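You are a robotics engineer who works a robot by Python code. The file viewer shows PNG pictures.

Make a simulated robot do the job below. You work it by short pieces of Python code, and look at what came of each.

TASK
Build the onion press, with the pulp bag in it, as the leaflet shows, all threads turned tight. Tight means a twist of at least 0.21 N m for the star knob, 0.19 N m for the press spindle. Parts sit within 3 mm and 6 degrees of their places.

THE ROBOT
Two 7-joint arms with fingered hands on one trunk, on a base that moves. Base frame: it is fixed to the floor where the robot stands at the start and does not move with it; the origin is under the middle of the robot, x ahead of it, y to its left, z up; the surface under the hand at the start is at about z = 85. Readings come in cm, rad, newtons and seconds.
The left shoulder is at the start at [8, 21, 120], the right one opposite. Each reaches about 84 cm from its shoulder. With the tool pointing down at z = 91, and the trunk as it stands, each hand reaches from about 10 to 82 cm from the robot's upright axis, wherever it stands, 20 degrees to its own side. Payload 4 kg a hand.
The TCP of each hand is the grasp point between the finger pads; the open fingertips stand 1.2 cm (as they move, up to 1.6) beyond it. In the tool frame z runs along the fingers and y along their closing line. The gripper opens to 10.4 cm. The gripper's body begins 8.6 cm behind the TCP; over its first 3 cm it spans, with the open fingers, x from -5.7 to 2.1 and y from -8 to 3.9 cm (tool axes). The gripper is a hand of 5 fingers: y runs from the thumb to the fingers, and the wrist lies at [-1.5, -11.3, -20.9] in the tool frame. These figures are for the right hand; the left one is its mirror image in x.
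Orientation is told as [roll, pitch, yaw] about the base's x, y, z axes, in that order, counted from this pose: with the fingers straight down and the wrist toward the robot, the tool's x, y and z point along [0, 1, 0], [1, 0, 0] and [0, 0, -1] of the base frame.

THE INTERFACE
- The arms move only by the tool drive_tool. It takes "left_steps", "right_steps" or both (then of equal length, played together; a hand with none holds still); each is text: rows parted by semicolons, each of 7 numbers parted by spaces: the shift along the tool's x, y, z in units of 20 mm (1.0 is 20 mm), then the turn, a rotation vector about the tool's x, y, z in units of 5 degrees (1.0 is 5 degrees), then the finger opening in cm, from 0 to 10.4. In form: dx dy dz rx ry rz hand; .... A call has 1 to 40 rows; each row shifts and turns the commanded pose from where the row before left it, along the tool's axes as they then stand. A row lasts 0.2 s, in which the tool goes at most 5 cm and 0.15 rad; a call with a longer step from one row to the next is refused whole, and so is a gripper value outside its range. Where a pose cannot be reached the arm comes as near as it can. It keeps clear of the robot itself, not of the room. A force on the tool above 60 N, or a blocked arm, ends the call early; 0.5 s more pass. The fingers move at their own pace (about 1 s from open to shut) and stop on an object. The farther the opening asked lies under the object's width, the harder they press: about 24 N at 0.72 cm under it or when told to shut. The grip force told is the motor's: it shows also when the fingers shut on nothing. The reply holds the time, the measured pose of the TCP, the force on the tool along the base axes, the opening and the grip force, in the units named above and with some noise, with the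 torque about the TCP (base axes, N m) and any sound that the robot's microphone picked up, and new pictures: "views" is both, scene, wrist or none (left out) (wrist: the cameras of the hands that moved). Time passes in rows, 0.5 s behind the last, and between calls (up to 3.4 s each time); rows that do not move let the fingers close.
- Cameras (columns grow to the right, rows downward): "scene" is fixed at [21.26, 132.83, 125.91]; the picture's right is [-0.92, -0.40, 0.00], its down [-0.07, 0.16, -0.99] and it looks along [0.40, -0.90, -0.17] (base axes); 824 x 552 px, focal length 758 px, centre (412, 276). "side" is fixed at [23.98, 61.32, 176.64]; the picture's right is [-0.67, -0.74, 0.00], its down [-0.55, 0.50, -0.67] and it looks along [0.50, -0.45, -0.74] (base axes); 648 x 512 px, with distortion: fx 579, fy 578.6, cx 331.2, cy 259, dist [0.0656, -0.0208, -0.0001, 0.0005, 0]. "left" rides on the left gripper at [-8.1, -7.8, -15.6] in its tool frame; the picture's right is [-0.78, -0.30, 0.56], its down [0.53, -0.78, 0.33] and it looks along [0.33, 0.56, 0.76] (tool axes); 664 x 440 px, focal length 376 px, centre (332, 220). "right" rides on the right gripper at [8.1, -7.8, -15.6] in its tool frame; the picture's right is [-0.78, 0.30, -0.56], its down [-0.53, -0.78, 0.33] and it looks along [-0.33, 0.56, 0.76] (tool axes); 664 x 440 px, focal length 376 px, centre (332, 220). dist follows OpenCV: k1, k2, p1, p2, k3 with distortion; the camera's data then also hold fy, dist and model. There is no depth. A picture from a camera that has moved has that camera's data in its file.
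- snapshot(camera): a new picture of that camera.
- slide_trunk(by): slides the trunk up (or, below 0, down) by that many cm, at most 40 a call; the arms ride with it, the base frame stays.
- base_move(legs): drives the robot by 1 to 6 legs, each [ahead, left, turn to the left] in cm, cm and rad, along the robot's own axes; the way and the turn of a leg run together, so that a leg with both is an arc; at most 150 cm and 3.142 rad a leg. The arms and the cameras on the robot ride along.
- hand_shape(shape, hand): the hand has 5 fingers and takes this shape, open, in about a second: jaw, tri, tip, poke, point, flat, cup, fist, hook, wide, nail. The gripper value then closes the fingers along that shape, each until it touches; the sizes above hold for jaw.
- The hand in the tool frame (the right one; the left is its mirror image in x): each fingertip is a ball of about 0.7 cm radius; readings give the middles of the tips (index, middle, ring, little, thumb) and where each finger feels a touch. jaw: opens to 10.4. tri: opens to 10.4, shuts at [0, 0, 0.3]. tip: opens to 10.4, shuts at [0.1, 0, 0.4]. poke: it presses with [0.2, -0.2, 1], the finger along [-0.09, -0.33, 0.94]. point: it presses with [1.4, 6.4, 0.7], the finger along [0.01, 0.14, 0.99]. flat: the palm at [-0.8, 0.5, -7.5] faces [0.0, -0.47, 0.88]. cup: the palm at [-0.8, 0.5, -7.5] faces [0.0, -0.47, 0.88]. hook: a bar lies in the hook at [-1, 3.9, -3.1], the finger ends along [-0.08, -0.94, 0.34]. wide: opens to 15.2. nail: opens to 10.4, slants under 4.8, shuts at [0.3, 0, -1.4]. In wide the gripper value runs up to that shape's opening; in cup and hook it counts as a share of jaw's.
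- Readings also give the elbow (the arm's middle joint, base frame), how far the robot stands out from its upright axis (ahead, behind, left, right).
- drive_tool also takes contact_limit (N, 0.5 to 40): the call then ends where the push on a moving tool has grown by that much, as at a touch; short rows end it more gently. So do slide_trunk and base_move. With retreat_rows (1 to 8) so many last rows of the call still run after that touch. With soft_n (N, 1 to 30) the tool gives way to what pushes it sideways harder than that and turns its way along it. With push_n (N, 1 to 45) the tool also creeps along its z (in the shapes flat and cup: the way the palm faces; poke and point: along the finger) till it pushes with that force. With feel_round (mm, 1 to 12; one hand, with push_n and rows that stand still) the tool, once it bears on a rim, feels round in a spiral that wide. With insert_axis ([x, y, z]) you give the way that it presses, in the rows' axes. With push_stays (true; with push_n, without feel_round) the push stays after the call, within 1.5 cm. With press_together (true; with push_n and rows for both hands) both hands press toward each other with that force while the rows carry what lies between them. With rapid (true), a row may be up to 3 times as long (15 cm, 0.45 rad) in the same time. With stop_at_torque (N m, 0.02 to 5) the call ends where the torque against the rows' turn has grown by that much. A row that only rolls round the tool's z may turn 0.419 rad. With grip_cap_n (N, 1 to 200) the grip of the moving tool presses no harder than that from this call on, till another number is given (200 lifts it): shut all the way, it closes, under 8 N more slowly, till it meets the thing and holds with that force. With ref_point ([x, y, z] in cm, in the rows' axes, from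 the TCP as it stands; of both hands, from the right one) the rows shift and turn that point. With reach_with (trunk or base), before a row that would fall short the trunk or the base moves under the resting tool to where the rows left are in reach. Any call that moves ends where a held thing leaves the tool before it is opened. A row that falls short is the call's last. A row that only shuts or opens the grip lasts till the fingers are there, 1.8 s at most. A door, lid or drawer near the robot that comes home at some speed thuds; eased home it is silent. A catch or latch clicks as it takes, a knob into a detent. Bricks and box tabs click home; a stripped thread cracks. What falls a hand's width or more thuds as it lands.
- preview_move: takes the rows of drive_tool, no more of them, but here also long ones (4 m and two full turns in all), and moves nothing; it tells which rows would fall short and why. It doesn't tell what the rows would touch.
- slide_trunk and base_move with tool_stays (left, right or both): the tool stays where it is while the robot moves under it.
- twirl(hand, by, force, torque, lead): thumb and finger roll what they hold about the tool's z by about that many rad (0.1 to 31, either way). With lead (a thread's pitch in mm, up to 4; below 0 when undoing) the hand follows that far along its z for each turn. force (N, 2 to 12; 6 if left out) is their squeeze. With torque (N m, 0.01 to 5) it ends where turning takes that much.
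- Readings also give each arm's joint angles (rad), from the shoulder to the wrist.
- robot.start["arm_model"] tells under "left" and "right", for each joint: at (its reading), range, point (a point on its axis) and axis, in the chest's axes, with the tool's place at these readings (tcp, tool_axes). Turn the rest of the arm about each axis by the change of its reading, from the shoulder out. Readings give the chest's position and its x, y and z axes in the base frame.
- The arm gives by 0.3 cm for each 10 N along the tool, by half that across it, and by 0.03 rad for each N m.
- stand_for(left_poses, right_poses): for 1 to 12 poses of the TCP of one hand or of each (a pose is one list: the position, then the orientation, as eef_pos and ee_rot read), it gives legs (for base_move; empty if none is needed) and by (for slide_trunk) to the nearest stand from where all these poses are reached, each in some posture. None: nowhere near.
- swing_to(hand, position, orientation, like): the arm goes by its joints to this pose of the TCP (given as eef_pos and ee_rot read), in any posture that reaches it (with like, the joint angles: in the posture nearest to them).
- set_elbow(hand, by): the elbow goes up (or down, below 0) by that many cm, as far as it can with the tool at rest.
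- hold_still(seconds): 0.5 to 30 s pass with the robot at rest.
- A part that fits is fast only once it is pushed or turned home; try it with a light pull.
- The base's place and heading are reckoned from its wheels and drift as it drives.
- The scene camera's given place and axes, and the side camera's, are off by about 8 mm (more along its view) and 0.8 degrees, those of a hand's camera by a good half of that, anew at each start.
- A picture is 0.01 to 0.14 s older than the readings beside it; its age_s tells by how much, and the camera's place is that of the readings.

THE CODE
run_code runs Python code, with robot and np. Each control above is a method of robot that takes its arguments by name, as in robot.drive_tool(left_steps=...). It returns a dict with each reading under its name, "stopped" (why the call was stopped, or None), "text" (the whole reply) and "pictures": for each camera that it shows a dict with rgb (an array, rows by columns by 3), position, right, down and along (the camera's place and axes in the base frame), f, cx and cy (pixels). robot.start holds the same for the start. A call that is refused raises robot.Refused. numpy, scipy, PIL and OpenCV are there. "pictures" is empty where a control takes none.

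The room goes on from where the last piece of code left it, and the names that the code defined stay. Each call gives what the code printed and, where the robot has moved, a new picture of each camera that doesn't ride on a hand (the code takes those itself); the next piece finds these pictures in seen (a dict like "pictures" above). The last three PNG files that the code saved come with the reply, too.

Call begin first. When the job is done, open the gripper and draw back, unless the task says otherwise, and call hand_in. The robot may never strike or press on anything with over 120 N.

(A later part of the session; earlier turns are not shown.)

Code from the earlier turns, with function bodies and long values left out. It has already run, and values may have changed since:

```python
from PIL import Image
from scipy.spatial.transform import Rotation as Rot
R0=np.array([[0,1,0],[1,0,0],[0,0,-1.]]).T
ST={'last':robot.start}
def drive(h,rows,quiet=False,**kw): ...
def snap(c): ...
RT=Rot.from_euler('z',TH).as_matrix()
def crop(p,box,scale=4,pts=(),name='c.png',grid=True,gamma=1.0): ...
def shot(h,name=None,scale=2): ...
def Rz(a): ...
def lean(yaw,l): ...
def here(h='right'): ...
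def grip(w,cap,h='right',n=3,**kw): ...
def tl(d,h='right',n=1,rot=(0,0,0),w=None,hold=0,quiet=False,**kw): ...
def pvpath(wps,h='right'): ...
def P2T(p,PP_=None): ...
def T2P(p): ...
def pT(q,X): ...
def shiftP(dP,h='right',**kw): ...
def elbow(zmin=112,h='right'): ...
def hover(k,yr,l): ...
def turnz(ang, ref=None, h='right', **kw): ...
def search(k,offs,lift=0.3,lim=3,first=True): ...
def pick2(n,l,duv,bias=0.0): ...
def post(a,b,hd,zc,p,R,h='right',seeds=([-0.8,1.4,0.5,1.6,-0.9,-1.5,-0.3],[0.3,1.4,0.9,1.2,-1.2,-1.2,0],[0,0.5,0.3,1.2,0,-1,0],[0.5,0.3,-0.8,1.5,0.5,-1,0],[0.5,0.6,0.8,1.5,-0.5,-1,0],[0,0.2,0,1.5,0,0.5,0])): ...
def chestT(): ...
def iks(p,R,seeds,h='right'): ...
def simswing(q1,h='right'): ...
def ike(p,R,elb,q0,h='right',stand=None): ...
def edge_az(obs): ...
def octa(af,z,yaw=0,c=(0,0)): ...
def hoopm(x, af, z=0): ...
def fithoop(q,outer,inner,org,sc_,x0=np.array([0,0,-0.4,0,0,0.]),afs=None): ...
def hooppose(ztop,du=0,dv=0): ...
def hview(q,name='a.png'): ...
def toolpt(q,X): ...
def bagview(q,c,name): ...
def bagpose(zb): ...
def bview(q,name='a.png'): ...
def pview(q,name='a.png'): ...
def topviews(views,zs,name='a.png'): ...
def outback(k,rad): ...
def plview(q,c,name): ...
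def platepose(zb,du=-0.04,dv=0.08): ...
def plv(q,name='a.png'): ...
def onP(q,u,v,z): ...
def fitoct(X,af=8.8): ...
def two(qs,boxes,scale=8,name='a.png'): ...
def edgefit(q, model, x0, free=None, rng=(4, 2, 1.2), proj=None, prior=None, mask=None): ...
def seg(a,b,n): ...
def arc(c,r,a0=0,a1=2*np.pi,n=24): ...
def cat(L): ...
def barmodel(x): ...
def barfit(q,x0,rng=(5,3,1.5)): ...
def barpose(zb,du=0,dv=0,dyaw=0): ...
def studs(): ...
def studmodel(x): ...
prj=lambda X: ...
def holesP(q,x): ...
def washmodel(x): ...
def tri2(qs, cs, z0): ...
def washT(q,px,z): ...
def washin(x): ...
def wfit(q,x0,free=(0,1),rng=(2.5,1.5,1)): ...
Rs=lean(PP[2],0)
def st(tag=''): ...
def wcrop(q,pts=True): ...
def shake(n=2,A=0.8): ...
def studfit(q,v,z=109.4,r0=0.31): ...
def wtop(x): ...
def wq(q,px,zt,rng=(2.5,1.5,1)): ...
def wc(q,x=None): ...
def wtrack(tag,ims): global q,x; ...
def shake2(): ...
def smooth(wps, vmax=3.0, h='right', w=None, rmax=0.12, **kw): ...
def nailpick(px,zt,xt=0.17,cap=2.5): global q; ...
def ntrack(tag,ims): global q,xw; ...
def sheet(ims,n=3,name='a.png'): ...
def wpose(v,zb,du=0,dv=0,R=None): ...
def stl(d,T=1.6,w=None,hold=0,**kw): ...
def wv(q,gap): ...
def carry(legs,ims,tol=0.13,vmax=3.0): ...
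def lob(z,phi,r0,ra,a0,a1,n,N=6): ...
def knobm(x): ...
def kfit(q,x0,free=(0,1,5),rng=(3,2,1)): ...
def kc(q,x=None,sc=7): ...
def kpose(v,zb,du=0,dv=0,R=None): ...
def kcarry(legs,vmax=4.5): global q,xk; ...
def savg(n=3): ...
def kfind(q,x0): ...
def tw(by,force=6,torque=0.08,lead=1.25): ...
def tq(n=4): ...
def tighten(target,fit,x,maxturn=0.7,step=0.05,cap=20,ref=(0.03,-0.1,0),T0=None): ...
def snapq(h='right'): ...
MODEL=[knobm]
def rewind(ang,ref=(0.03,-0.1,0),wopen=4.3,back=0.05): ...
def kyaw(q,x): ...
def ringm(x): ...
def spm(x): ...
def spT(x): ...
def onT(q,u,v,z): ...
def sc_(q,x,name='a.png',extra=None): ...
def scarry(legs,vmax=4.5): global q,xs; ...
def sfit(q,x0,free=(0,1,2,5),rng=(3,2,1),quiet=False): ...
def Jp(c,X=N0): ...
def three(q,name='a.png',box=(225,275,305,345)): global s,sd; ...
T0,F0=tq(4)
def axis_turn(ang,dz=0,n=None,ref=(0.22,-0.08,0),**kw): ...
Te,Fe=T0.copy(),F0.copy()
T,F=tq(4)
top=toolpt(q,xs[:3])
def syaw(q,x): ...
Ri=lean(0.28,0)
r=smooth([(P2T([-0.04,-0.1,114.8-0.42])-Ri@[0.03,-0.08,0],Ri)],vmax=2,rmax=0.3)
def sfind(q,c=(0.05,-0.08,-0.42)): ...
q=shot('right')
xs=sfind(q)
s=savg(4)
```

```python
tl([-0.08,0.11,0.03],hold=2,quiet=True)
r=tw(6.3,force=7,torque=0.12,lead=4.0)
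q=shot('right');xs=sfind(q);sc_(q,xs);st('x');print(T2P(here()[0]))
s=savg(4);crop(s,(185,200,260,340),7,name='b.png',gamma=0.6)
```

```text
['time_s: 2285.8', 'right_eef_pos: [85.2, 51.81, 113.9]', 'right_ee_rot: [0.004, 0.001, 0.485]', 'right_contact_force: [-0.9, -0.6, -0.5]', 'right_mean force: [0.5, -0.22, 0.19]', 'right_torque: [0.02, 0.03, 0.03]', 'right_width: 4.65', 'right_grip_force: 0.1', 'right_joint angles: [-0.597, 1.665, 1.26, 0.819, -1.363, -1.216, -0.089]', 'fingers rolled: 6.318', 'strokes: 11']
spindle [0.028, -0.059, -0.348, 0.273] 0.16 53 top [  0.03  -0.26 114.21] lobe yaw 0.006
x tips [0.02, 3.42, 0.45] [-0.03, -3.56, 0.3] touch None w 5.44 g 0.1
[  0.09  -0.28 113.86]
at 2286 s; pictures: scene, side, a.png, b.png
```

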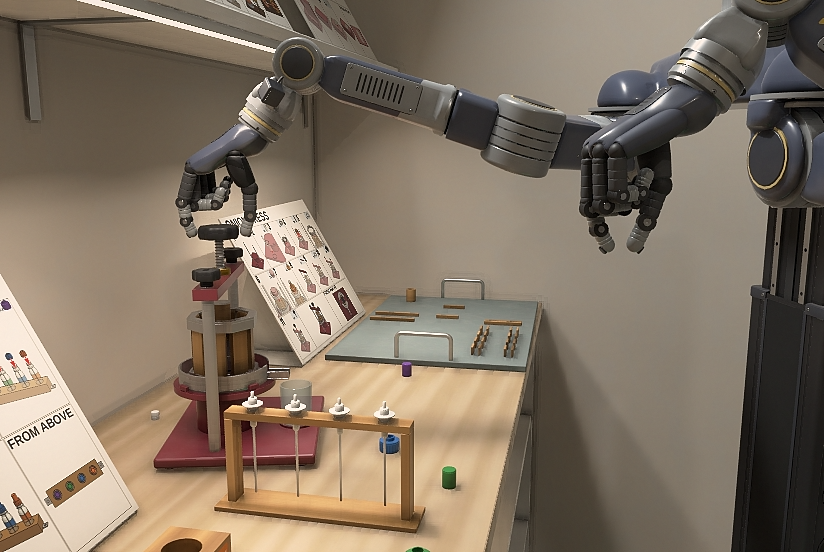

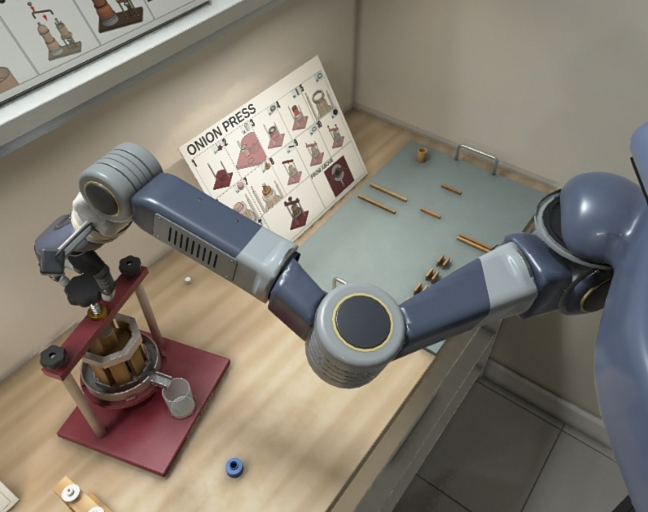

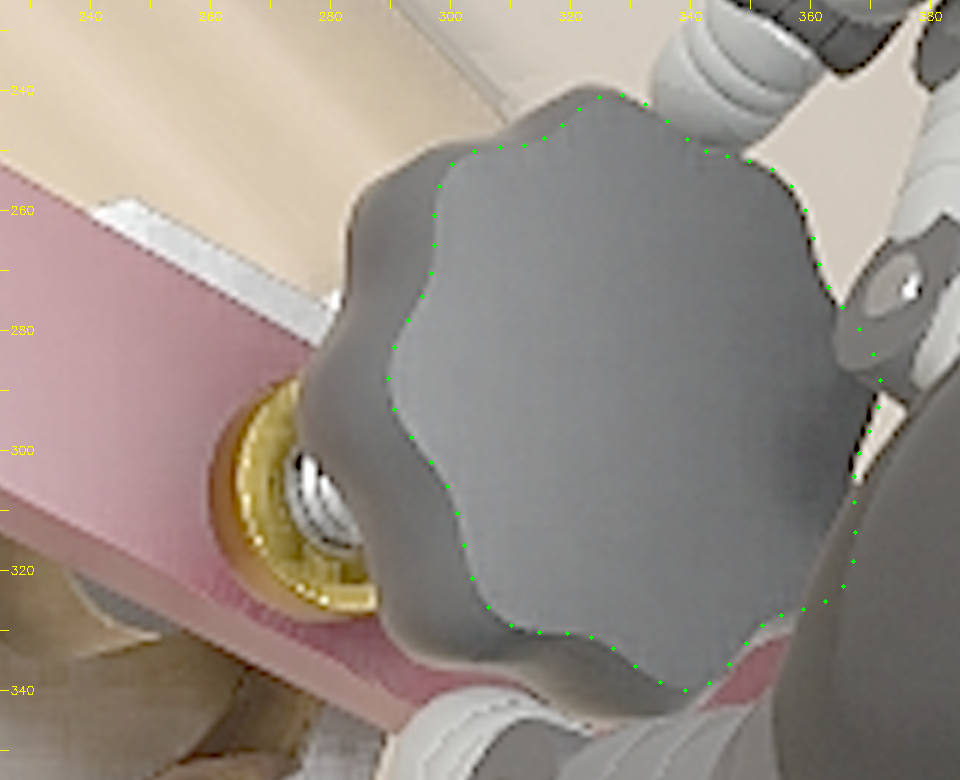

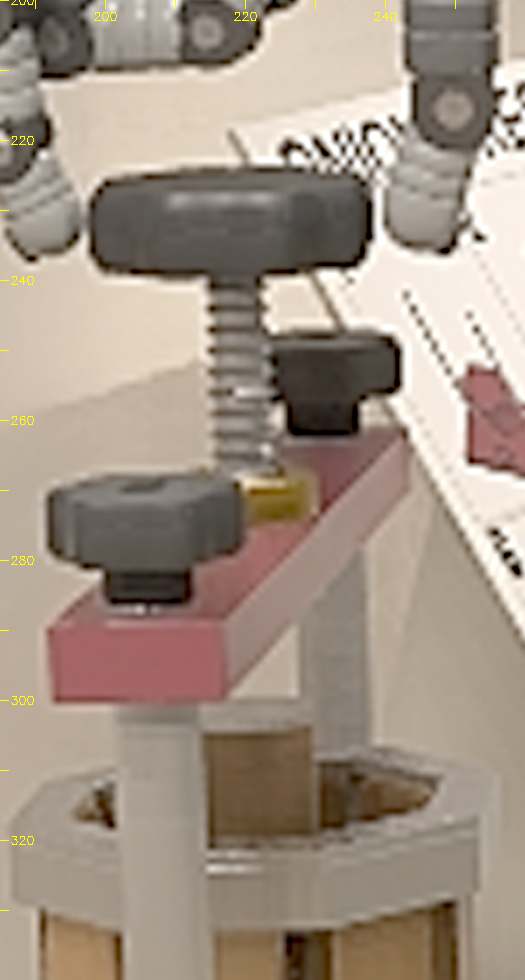

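```python
tl([0,0,0.12],hold=1,w=5.6,quiet=True)
r=tw(11,force=7,torque=0.12,lead=4.0)
q=shot('right');xs=sfind(q);st('x');print(T2P(here()[0]))
s=savg(4);a=crop(s,(185,200,260,340),7,name=None,gamma=0.6)
sd=snap('side');b=crop(sd,(60,260,160,400),7,name=None,gamma=0.7)
Image.fromarray(np.hstack([a,b])).save('b.png')
```

```text
['time_s: 2325.2', 'right_eef_pos: [85.12, 51.88, 113.11]', 'right_ee_rot: [0.004, 0.001, 0.485]', 'right_contact_force: [0.0, 0.0, -1.6]', 'right_mean force: [0.43, -0.37, 0.1]', 'right_torque: [-0.01, -0.02, -0.02]', 'right_width: 5.48', 'right_grip_force: 0.1', 'right_joint angles: [-0.604, 1.648, 1.262, 0.836, -1.353, -1.206, -0.098]', 'fingers rolled: 10.978', 'strokes: 18']
spindle [0.047, 0.015, -0.273, 0.078] 0.17 56 top [  0.06  -0.1  113.34] lobe yaw 0.201
x tips [-0.04, 3.38, 0.43] [0.0, -3.49, 0.35] touch None w 5.51 g 0.1
[  0.04  -0.15 113.07]
at 2326 s; pictures: scene, side, b.png
```

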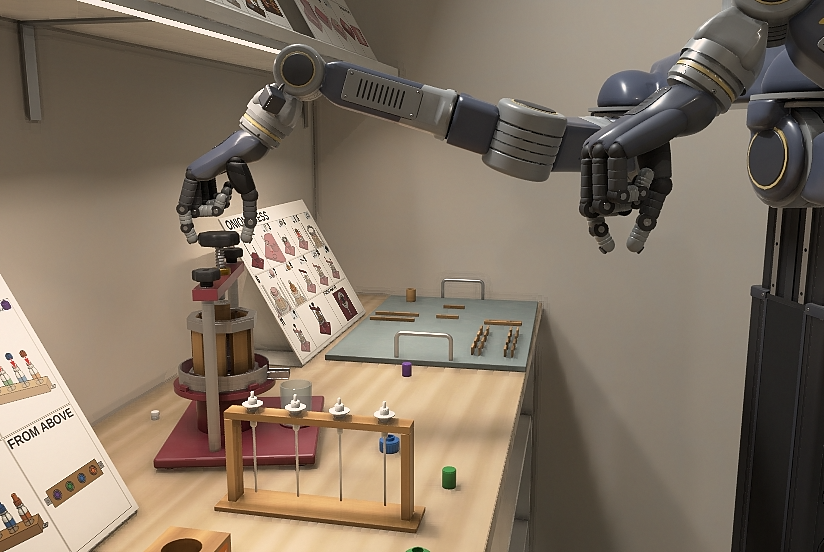

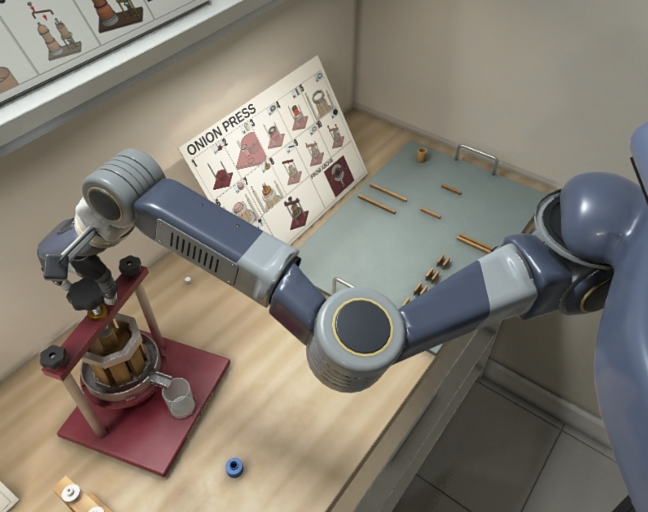

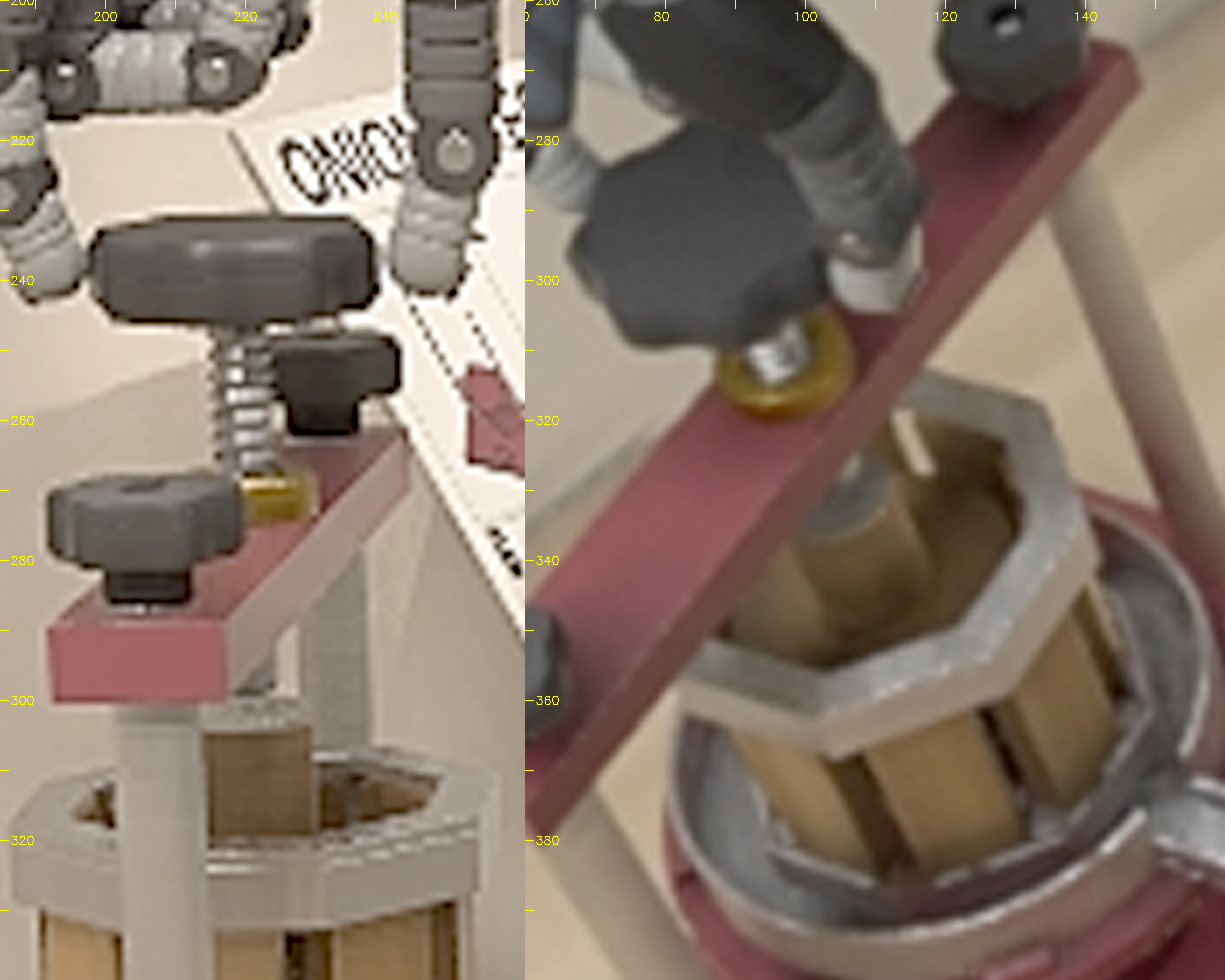

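```python
tl([0.02,0.05,0.17],hold=1,w=5.6,quiet=True)
s0=s
r=tw(6.3,force=7,torque=0.12,lead=4.0)
q=shot('right');xs=sfind(q);st('x');print(T2P(here()[0]))
s=savg(4);a=crop(s,(185,220,260,400),6,name=None,gamma=0.6);a0=crop(s0,(185,220,260,400),6,name=None,gamma=0.6)
sd=snap('side');b=crop(sd,(60,250,160,430),6,name=None,gamma=0.7)
Image.fromarray(np.hstack([a0,a,b])).save('b.png')
```

```text
['time_s: 2337.3', 'right_eef_pos: [85.17, 51.74, 113.04]', 'right_ee_rot: [0.004, 0.001, 0.487]', 'right_contact_force: [0.2, 0.1, 0.6]', 'right_mean force: [0.16, -0.2, 0.12]', 'right_torque: [0.01, 0.0, 0.01]', 'right_width: 5.78', 'right_grip_force: 0.1', 'right_joint angles: [-0.602, 1.642, 1.264, 0.833, -1.349, -1.201, -0.098]', 'fingers rolled: 2.321', 'strokes: 4', 'stopped: the twist at the wrist rose to the torque asked for']
spindle [0.04, -0.079, -0.379, 0.299] 0.19 50 top [ -0.06  -0.24 113.37] lobe yaw 0.767
x tips [-0.05, 3.58, 0.49] [0.02, -3.7, 0.25] touch None w 5.83 g 0.1
[  0.02  -0.28 112.99]
at 2338 s; pictures: scene, side, b.png
```

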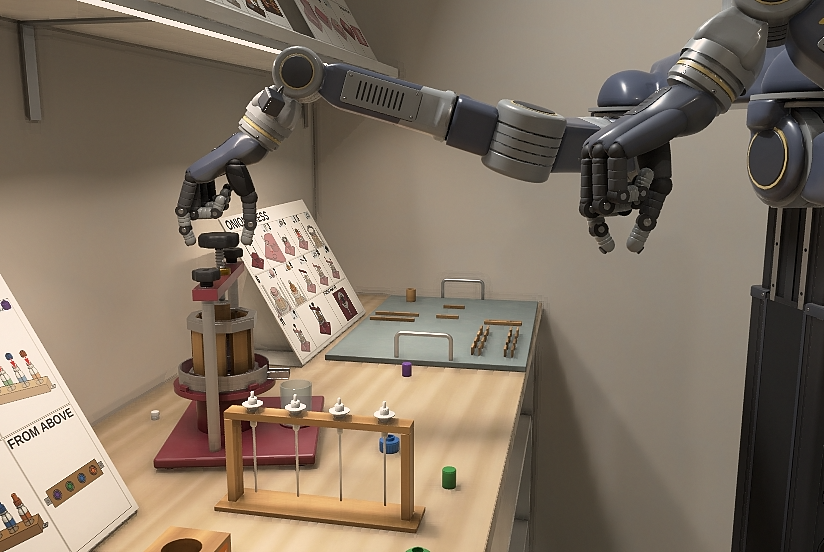

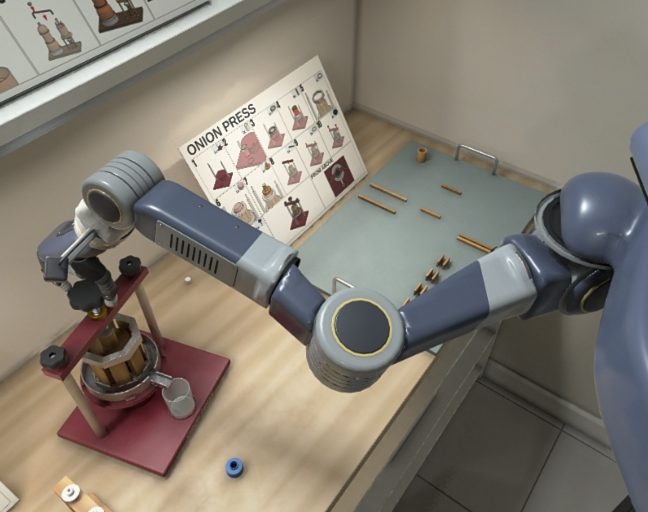

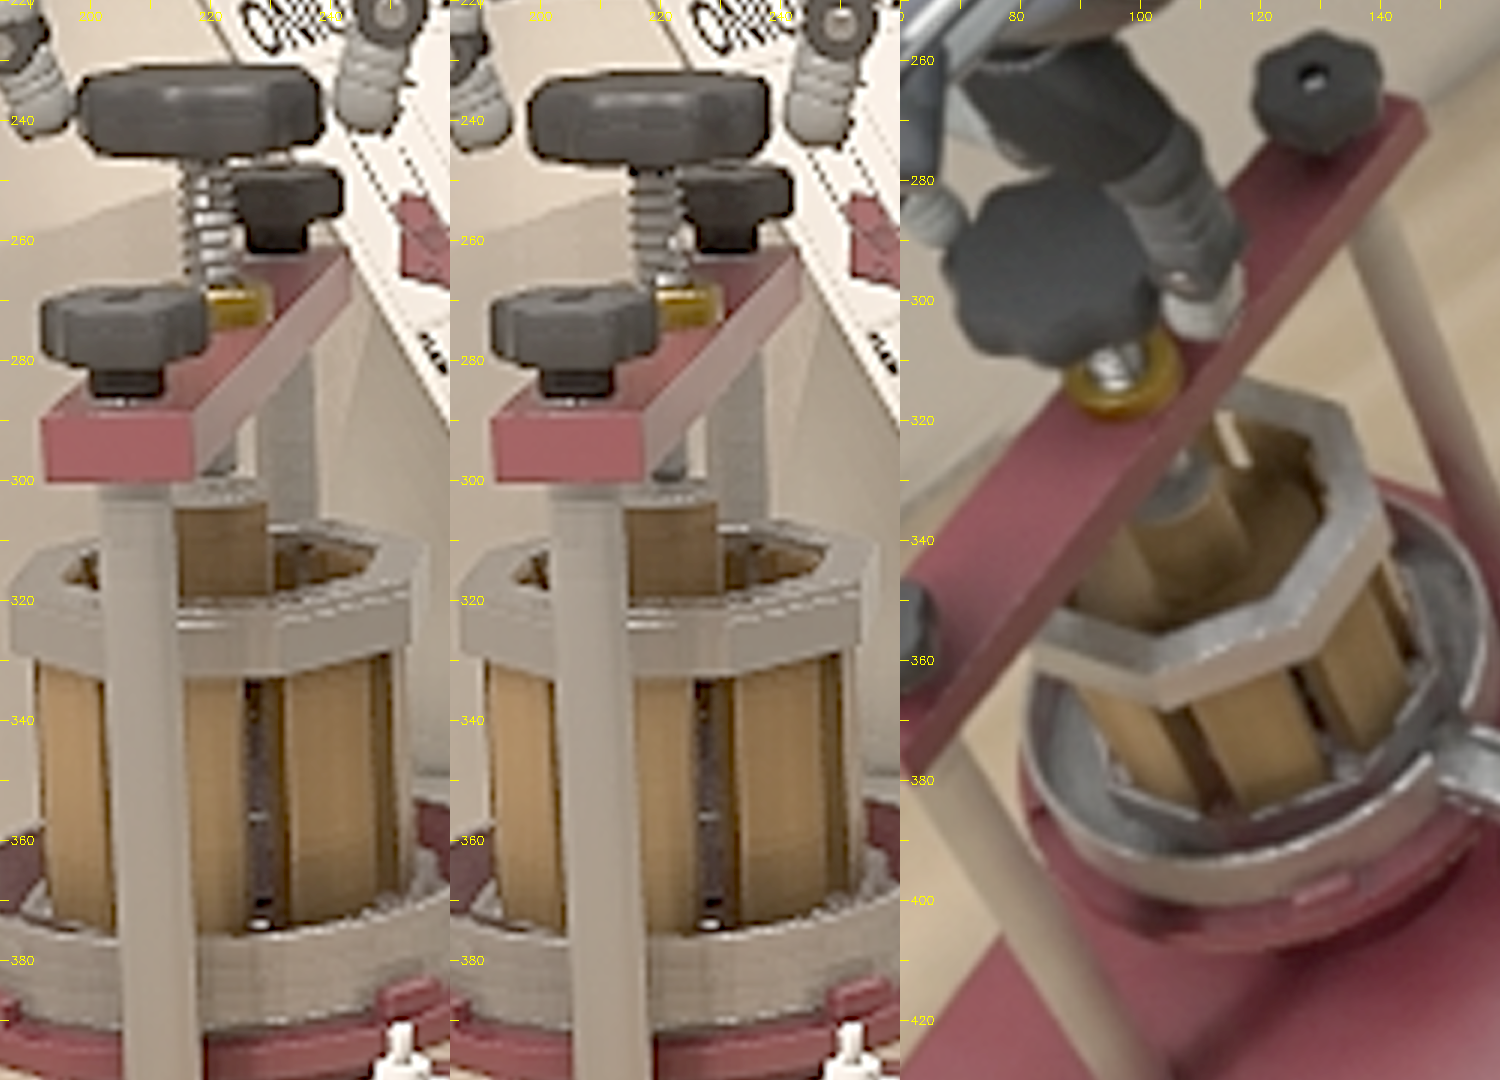

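```python
MODEL[0]=spm
drive('right',[[0,0,0,0,0,0,6.2]]*3,quiet=True)
tl([0.0,0.0,0.04],n=2,rot=(0,0,xs[5]-0.393),ref_point=[0.03,-0.08,0],hold=2,quiet=True)
q=shot('right');xs=sfind(q)
T0,F0=tq(6);print(T0,F0)
sf=lambda q,x:sfit(q,x,free=(0,1,5))
xs,q,log=tighten(0.27,sf,xs,maxturn=0.8,step=0.08,cap=16,ref=(0.04,-0.06,0),T0=T0)
s0=s;s=savg(4);a=crop(s,(195,270,250,335),14,name=None,gamma=0.6);a0=crop(s0,(195,270,250,335),14,name=None,gamma=0.6)
Image.fromarray(np.hstack([a0,a])).save('b.png')
```

```text
spindle [0.031, -0.076, -0.403, 0.396] 0.17 51 top [ -0.04  -0.26 113.36] lobe yaw 0.762
[ 0.01 -0.01  0.  ] [-0.    0.1   0.12]
spindle [0.035, -0.105, -0.403, 0.392] 0.2 49
grip tips [0.03, 2.78, 0.38] [-0.02, -3.12, 0.26] touch ([-0.04, 2.42, 0.36], [0.02, -2.52, 0.23]) w 4.27 g 16.5
T [-0.038, 0.009, 0.008] F [-0.79  0.72  0.04]
hand 0.08 knob 0.014 twist 0.225 F [-1.1  0.  -0.1] xy [-0.05 -0.15] g 15.5 []
hand 0.16 knob 0.112 twist 0.365 F [ 0.  -0.4  0.1] xy [ 0.02 -0.16] g 15.8 []
at 2352 s; pictures: scene, side, b.png
```

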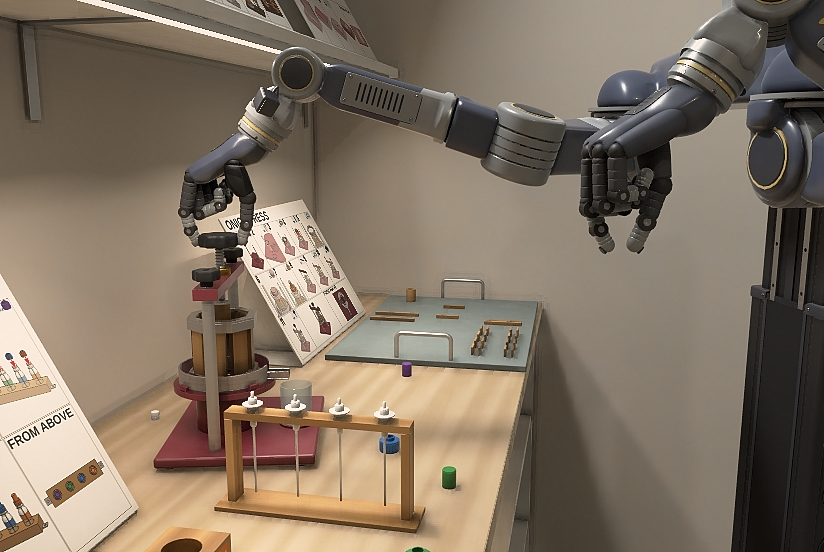

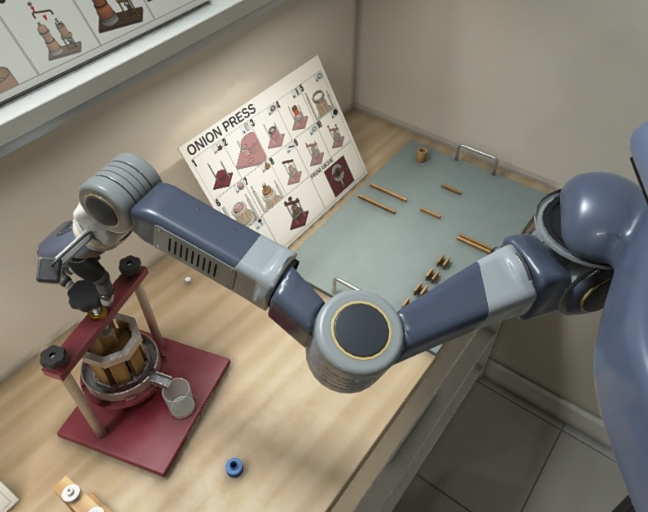

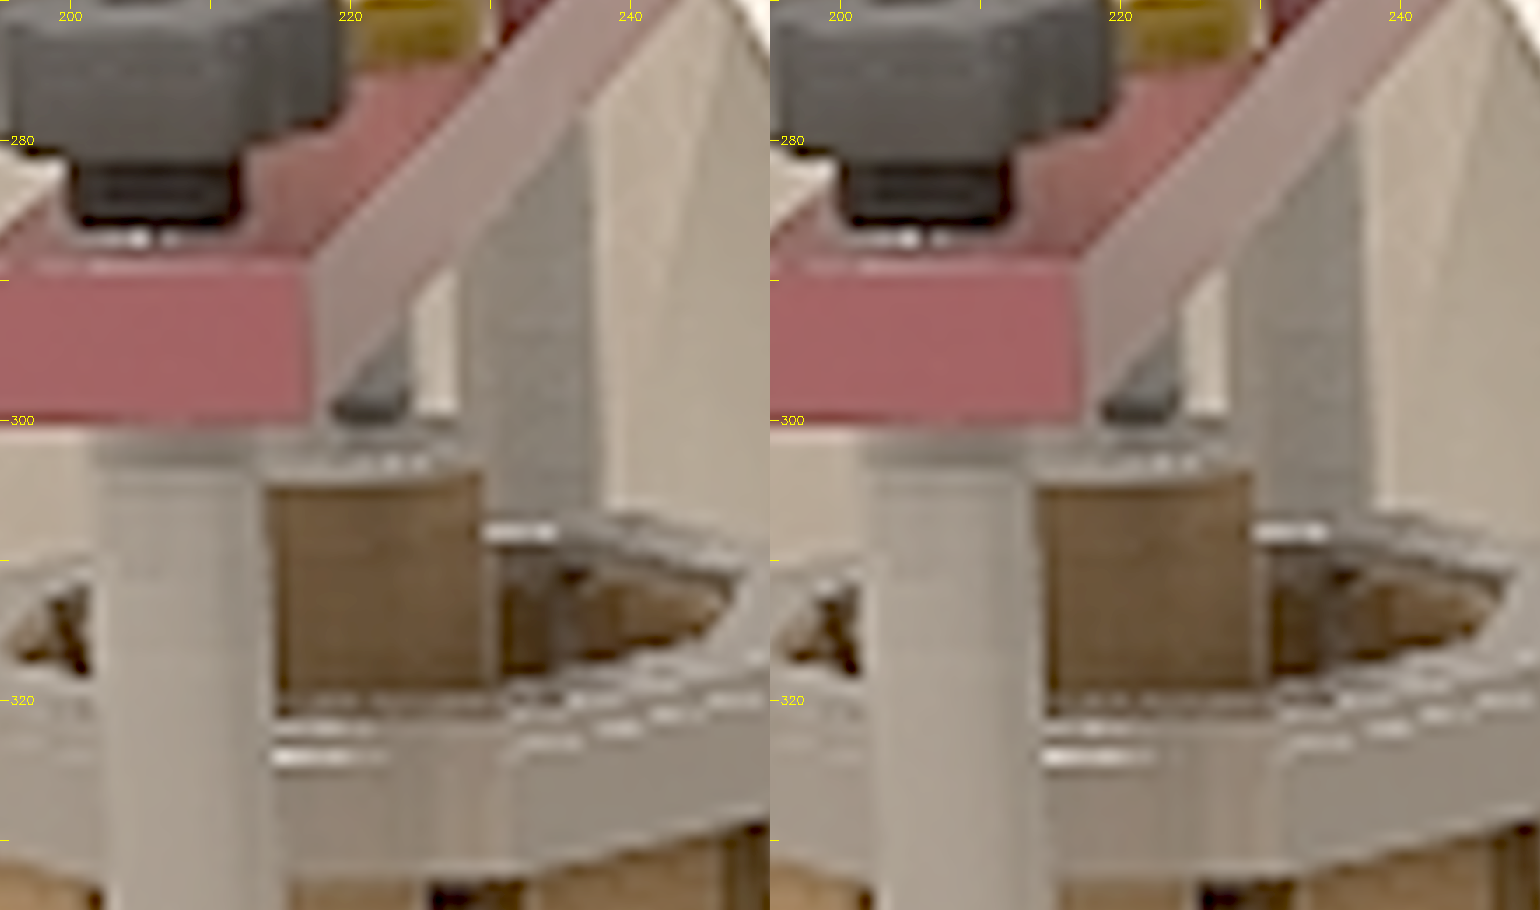

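```python
T,F=tq(4);print('holding',T-T0,F-F0,[l for l in ST['last']['text'].split('\n') if 'heard' in l])
q=shot('right');xs=sfit(q,xs);print('lobe yaw',syaw(q,xs));sc_(q,xs)
tl([0,0,0],n=2,rot=(0,0,-0.05),ref_point=[0.04,-0.06,0],quiet=True)
T,F=tq(3);print('eased',T-T0,F-F0)
grip(0,6,n=2,quiet=True)
drive('right',[[0,0,0,0,0,0,w] for w in (4.9,5.5,6.2,6.2,6.2)],quiet=True);grip(6.2,200,n=1,quiet=True)
q=shot('right');xs=sfind(q);sc_(q,xs,name='b.png');st('open')
```

```text
holding [-0.04  0.02 -0.36] [-0.33 -0.57  0.08] []
spindle [0.032, -0.172, -0.43, 0.342] 0.13 48
lobe yaw 0.6731610941597732
eased [-0.05  0.01 -0.28] [-1.83  1.26 -0.12]
spindle [0.032, -0.096, -0.389, 0.377] 0.18 52 top [  0.02  -0.17 113.17] lobe yaw 0.675
open tips [0.01, 3.74, 0.41] [0.01, -3.93, 0.37] touch None w 6.42 g 0.0
at 2360 s; pictures: scene, side, a.png, b.png
```

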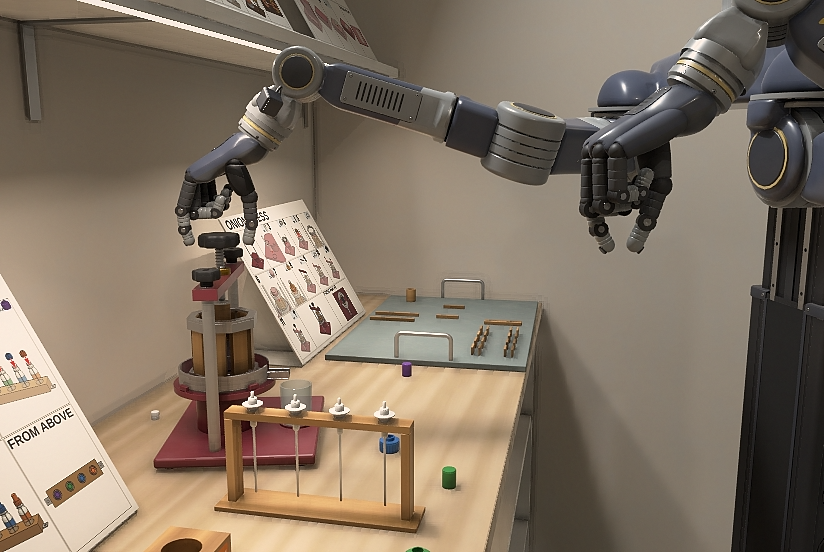

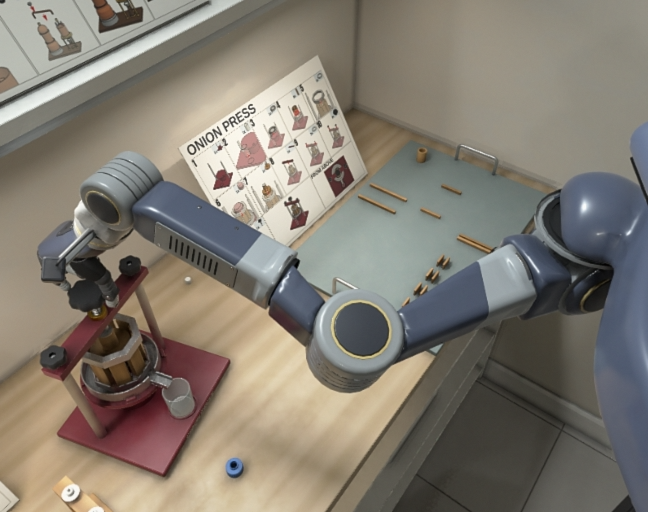

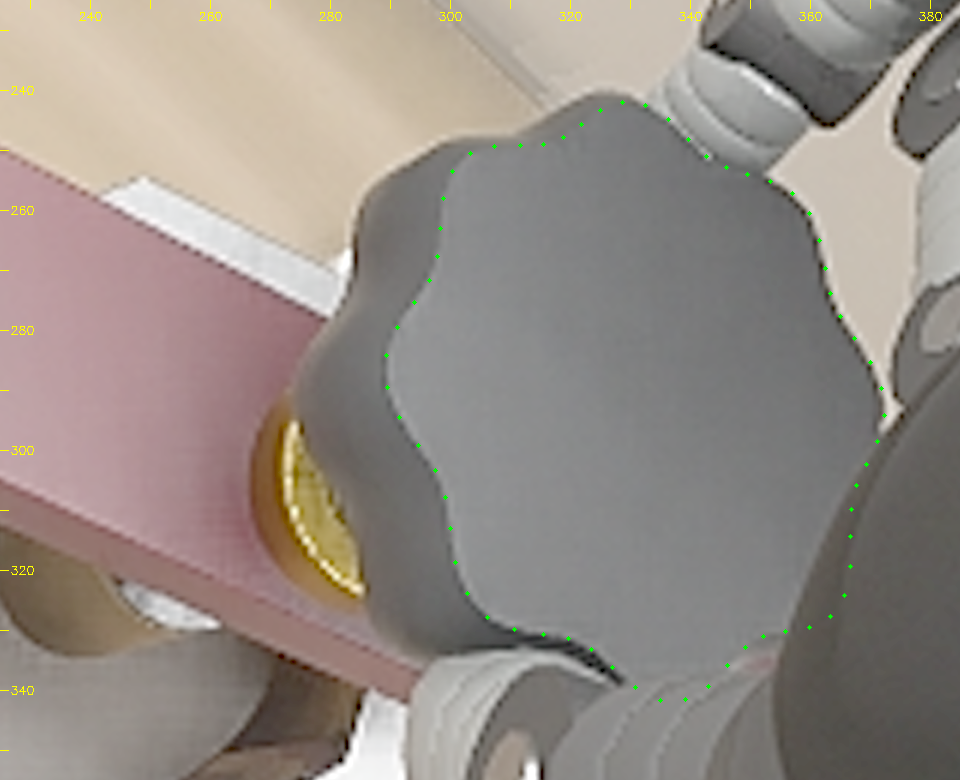

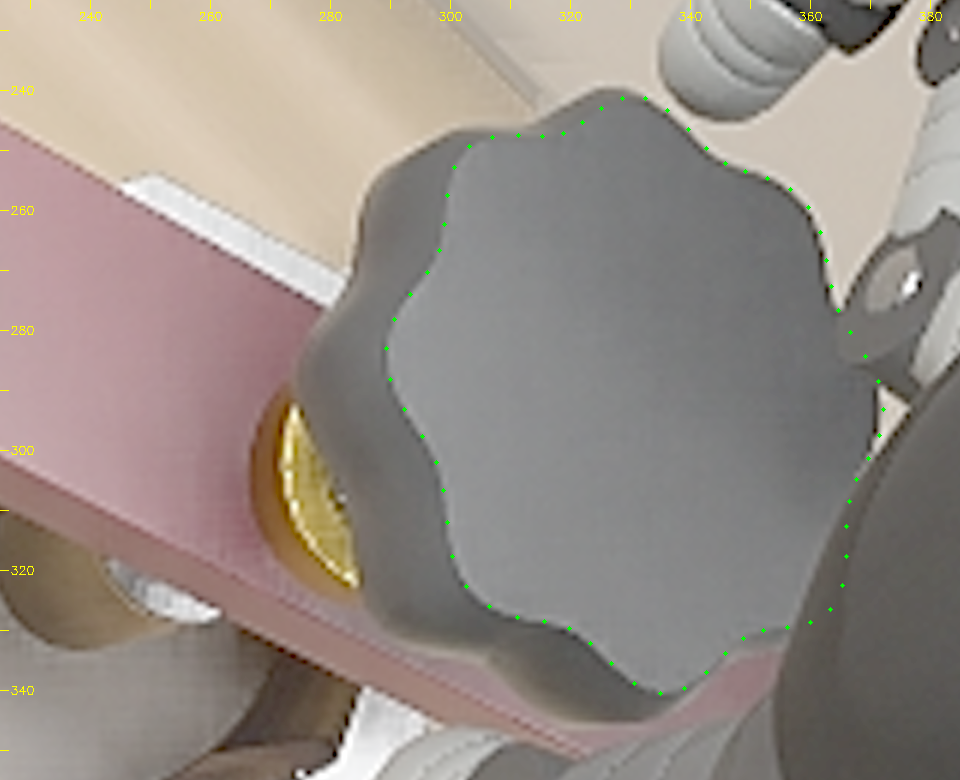

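```python
SY=syaw(q,xs)
stl([0,0,-2.6],1.4,hold=1,contact_limit=4);print(T2P(here()[0]))
r=smooth([(P2T([-6,-2,115.6]),Rs)],vmax=4,rmax=0.2);qa=shot('right','a.png')
r=smooth([(P2T([-14,-5,114]),Rs)],vmax=4,rmax=0.2);qb=shot('right','b.png')
def pitched(yaw,p): return Rz(yaw)@Rot.from_euler('y',-p).as_matrix()@R0
Rv=pitched(0.28,0.6);print(Rv.round(2))
for P_ in ([-12,-7,104],[-11,-7,101]):
    pvpath([(P2T([-16,-7,110]),Rv),(P2T(P_),Rv)],'right');print(T2P(P2T(P_)+Rv@[8.1,-7.8,-15.6]),T2P(P2T(P_)+Rv@[-1.5,-11.3,-20.9]))
```

```text
[  0.09  -0.23 115.53]
[[-0.28  0.79  0.54]
 [ 0.96  0.23  0.16]
 [ 0.    0.56 -0.83]]
every row is in reach
[-27.25   1.1  112.47] [-33.13  -8.5  114.87]
every row is in reach
[-26.25   1.1  109.47] [-32.13  -8.5  111.87]
at 2370 s; pictures: scene, side, a.png, b.png
```

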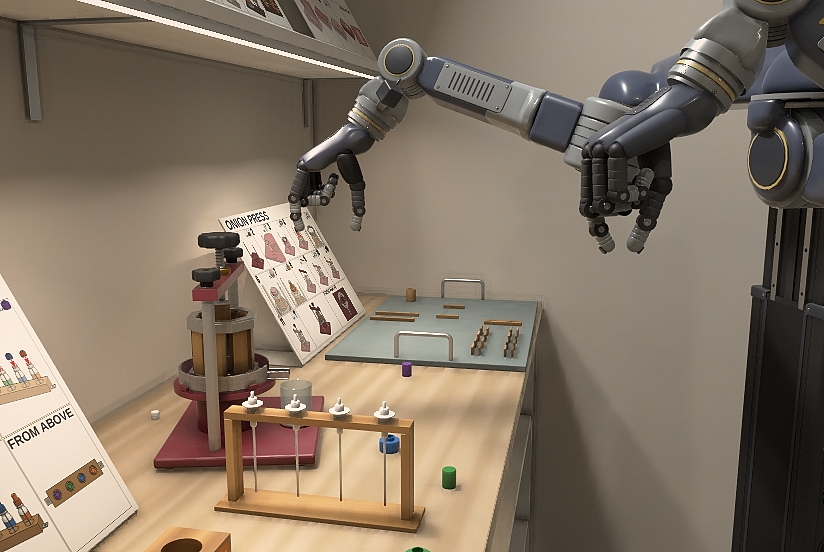

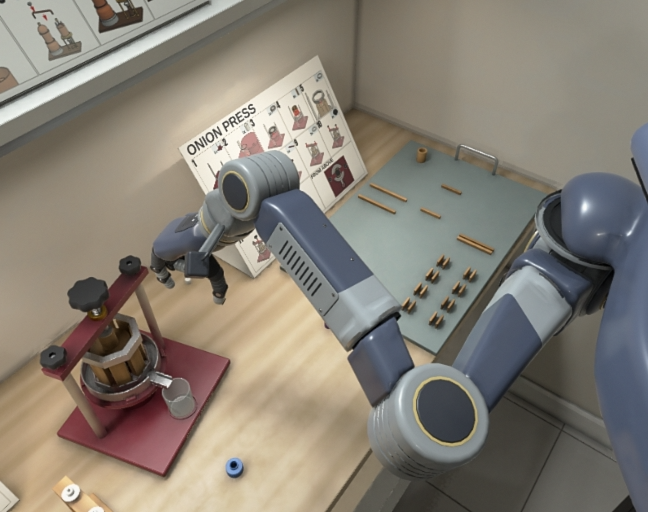

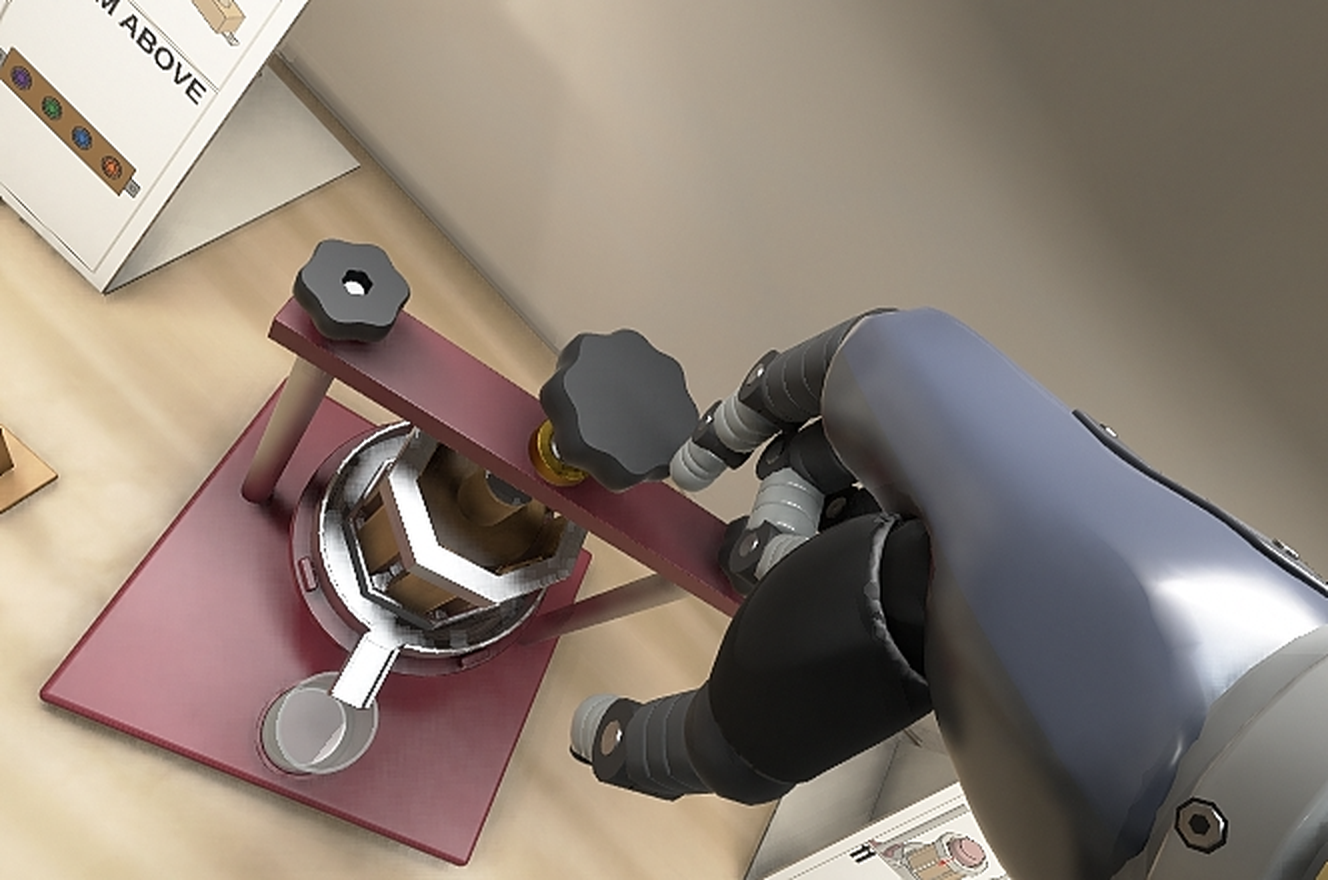

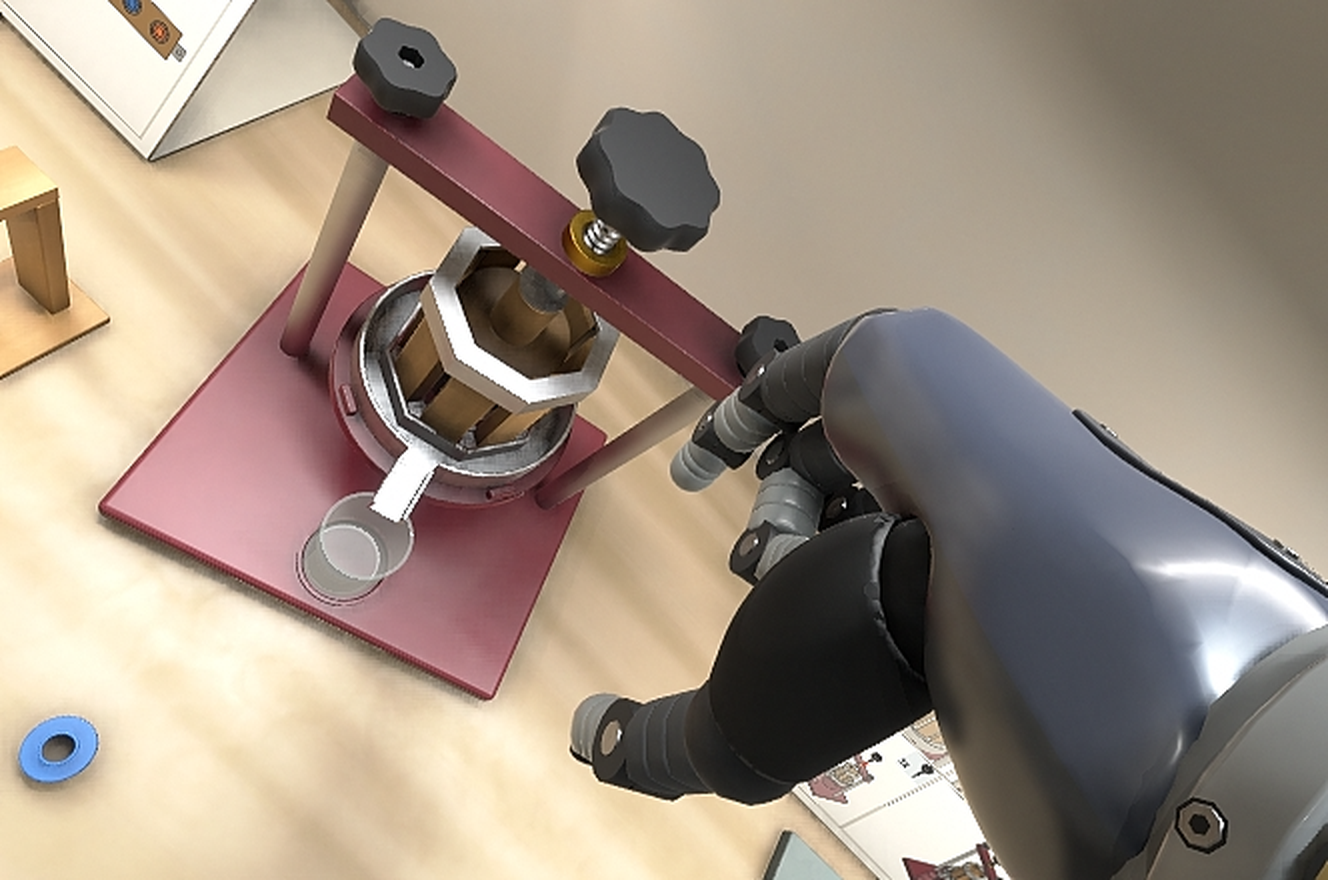

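```python
r=smooth([(P2T([-16,-7,109]),pitched(0.28,0.4))],vmax=4,rmax=0.2);print(r['stopped']);elbow(104)
r=smooth([(P2T([-12,-7,101]),Rv)],vmax=3,rmax=0.15,contact_limit=5);print(r['stopped']);elbow(100)
ql=shot('right','a.png')
imgs=[ql['rgb'].astype(float)]+[snapq()['rgb'].astype(float) for _ in range(3)]
qm=dict(ql);qm['rgb']=np.mean(imgs,0).astype(np.uint8)
c=pT(ql,P2T([0,-0.1,104.3]))[0];print(c)
crop(qm,(c[0]-45,c[1]-40,c[0]+45,c[1]+40),12,name='b.png',gamma=0.8)
```

```text
None
joints [-1.232, 1.306, 1.403, 2.037, -0.744, -0.998, -0.752] elbow [ 36.23  27.56 115.91]
None
joints [-1.286, 0.92, 1.609, 1.888, -0.211, -0.646, -0.757] elbow [ 35.41  22.29 105.92]
[272.05 111.26]
at 2380 s; pictures: scene, side, a.png, b.png
```

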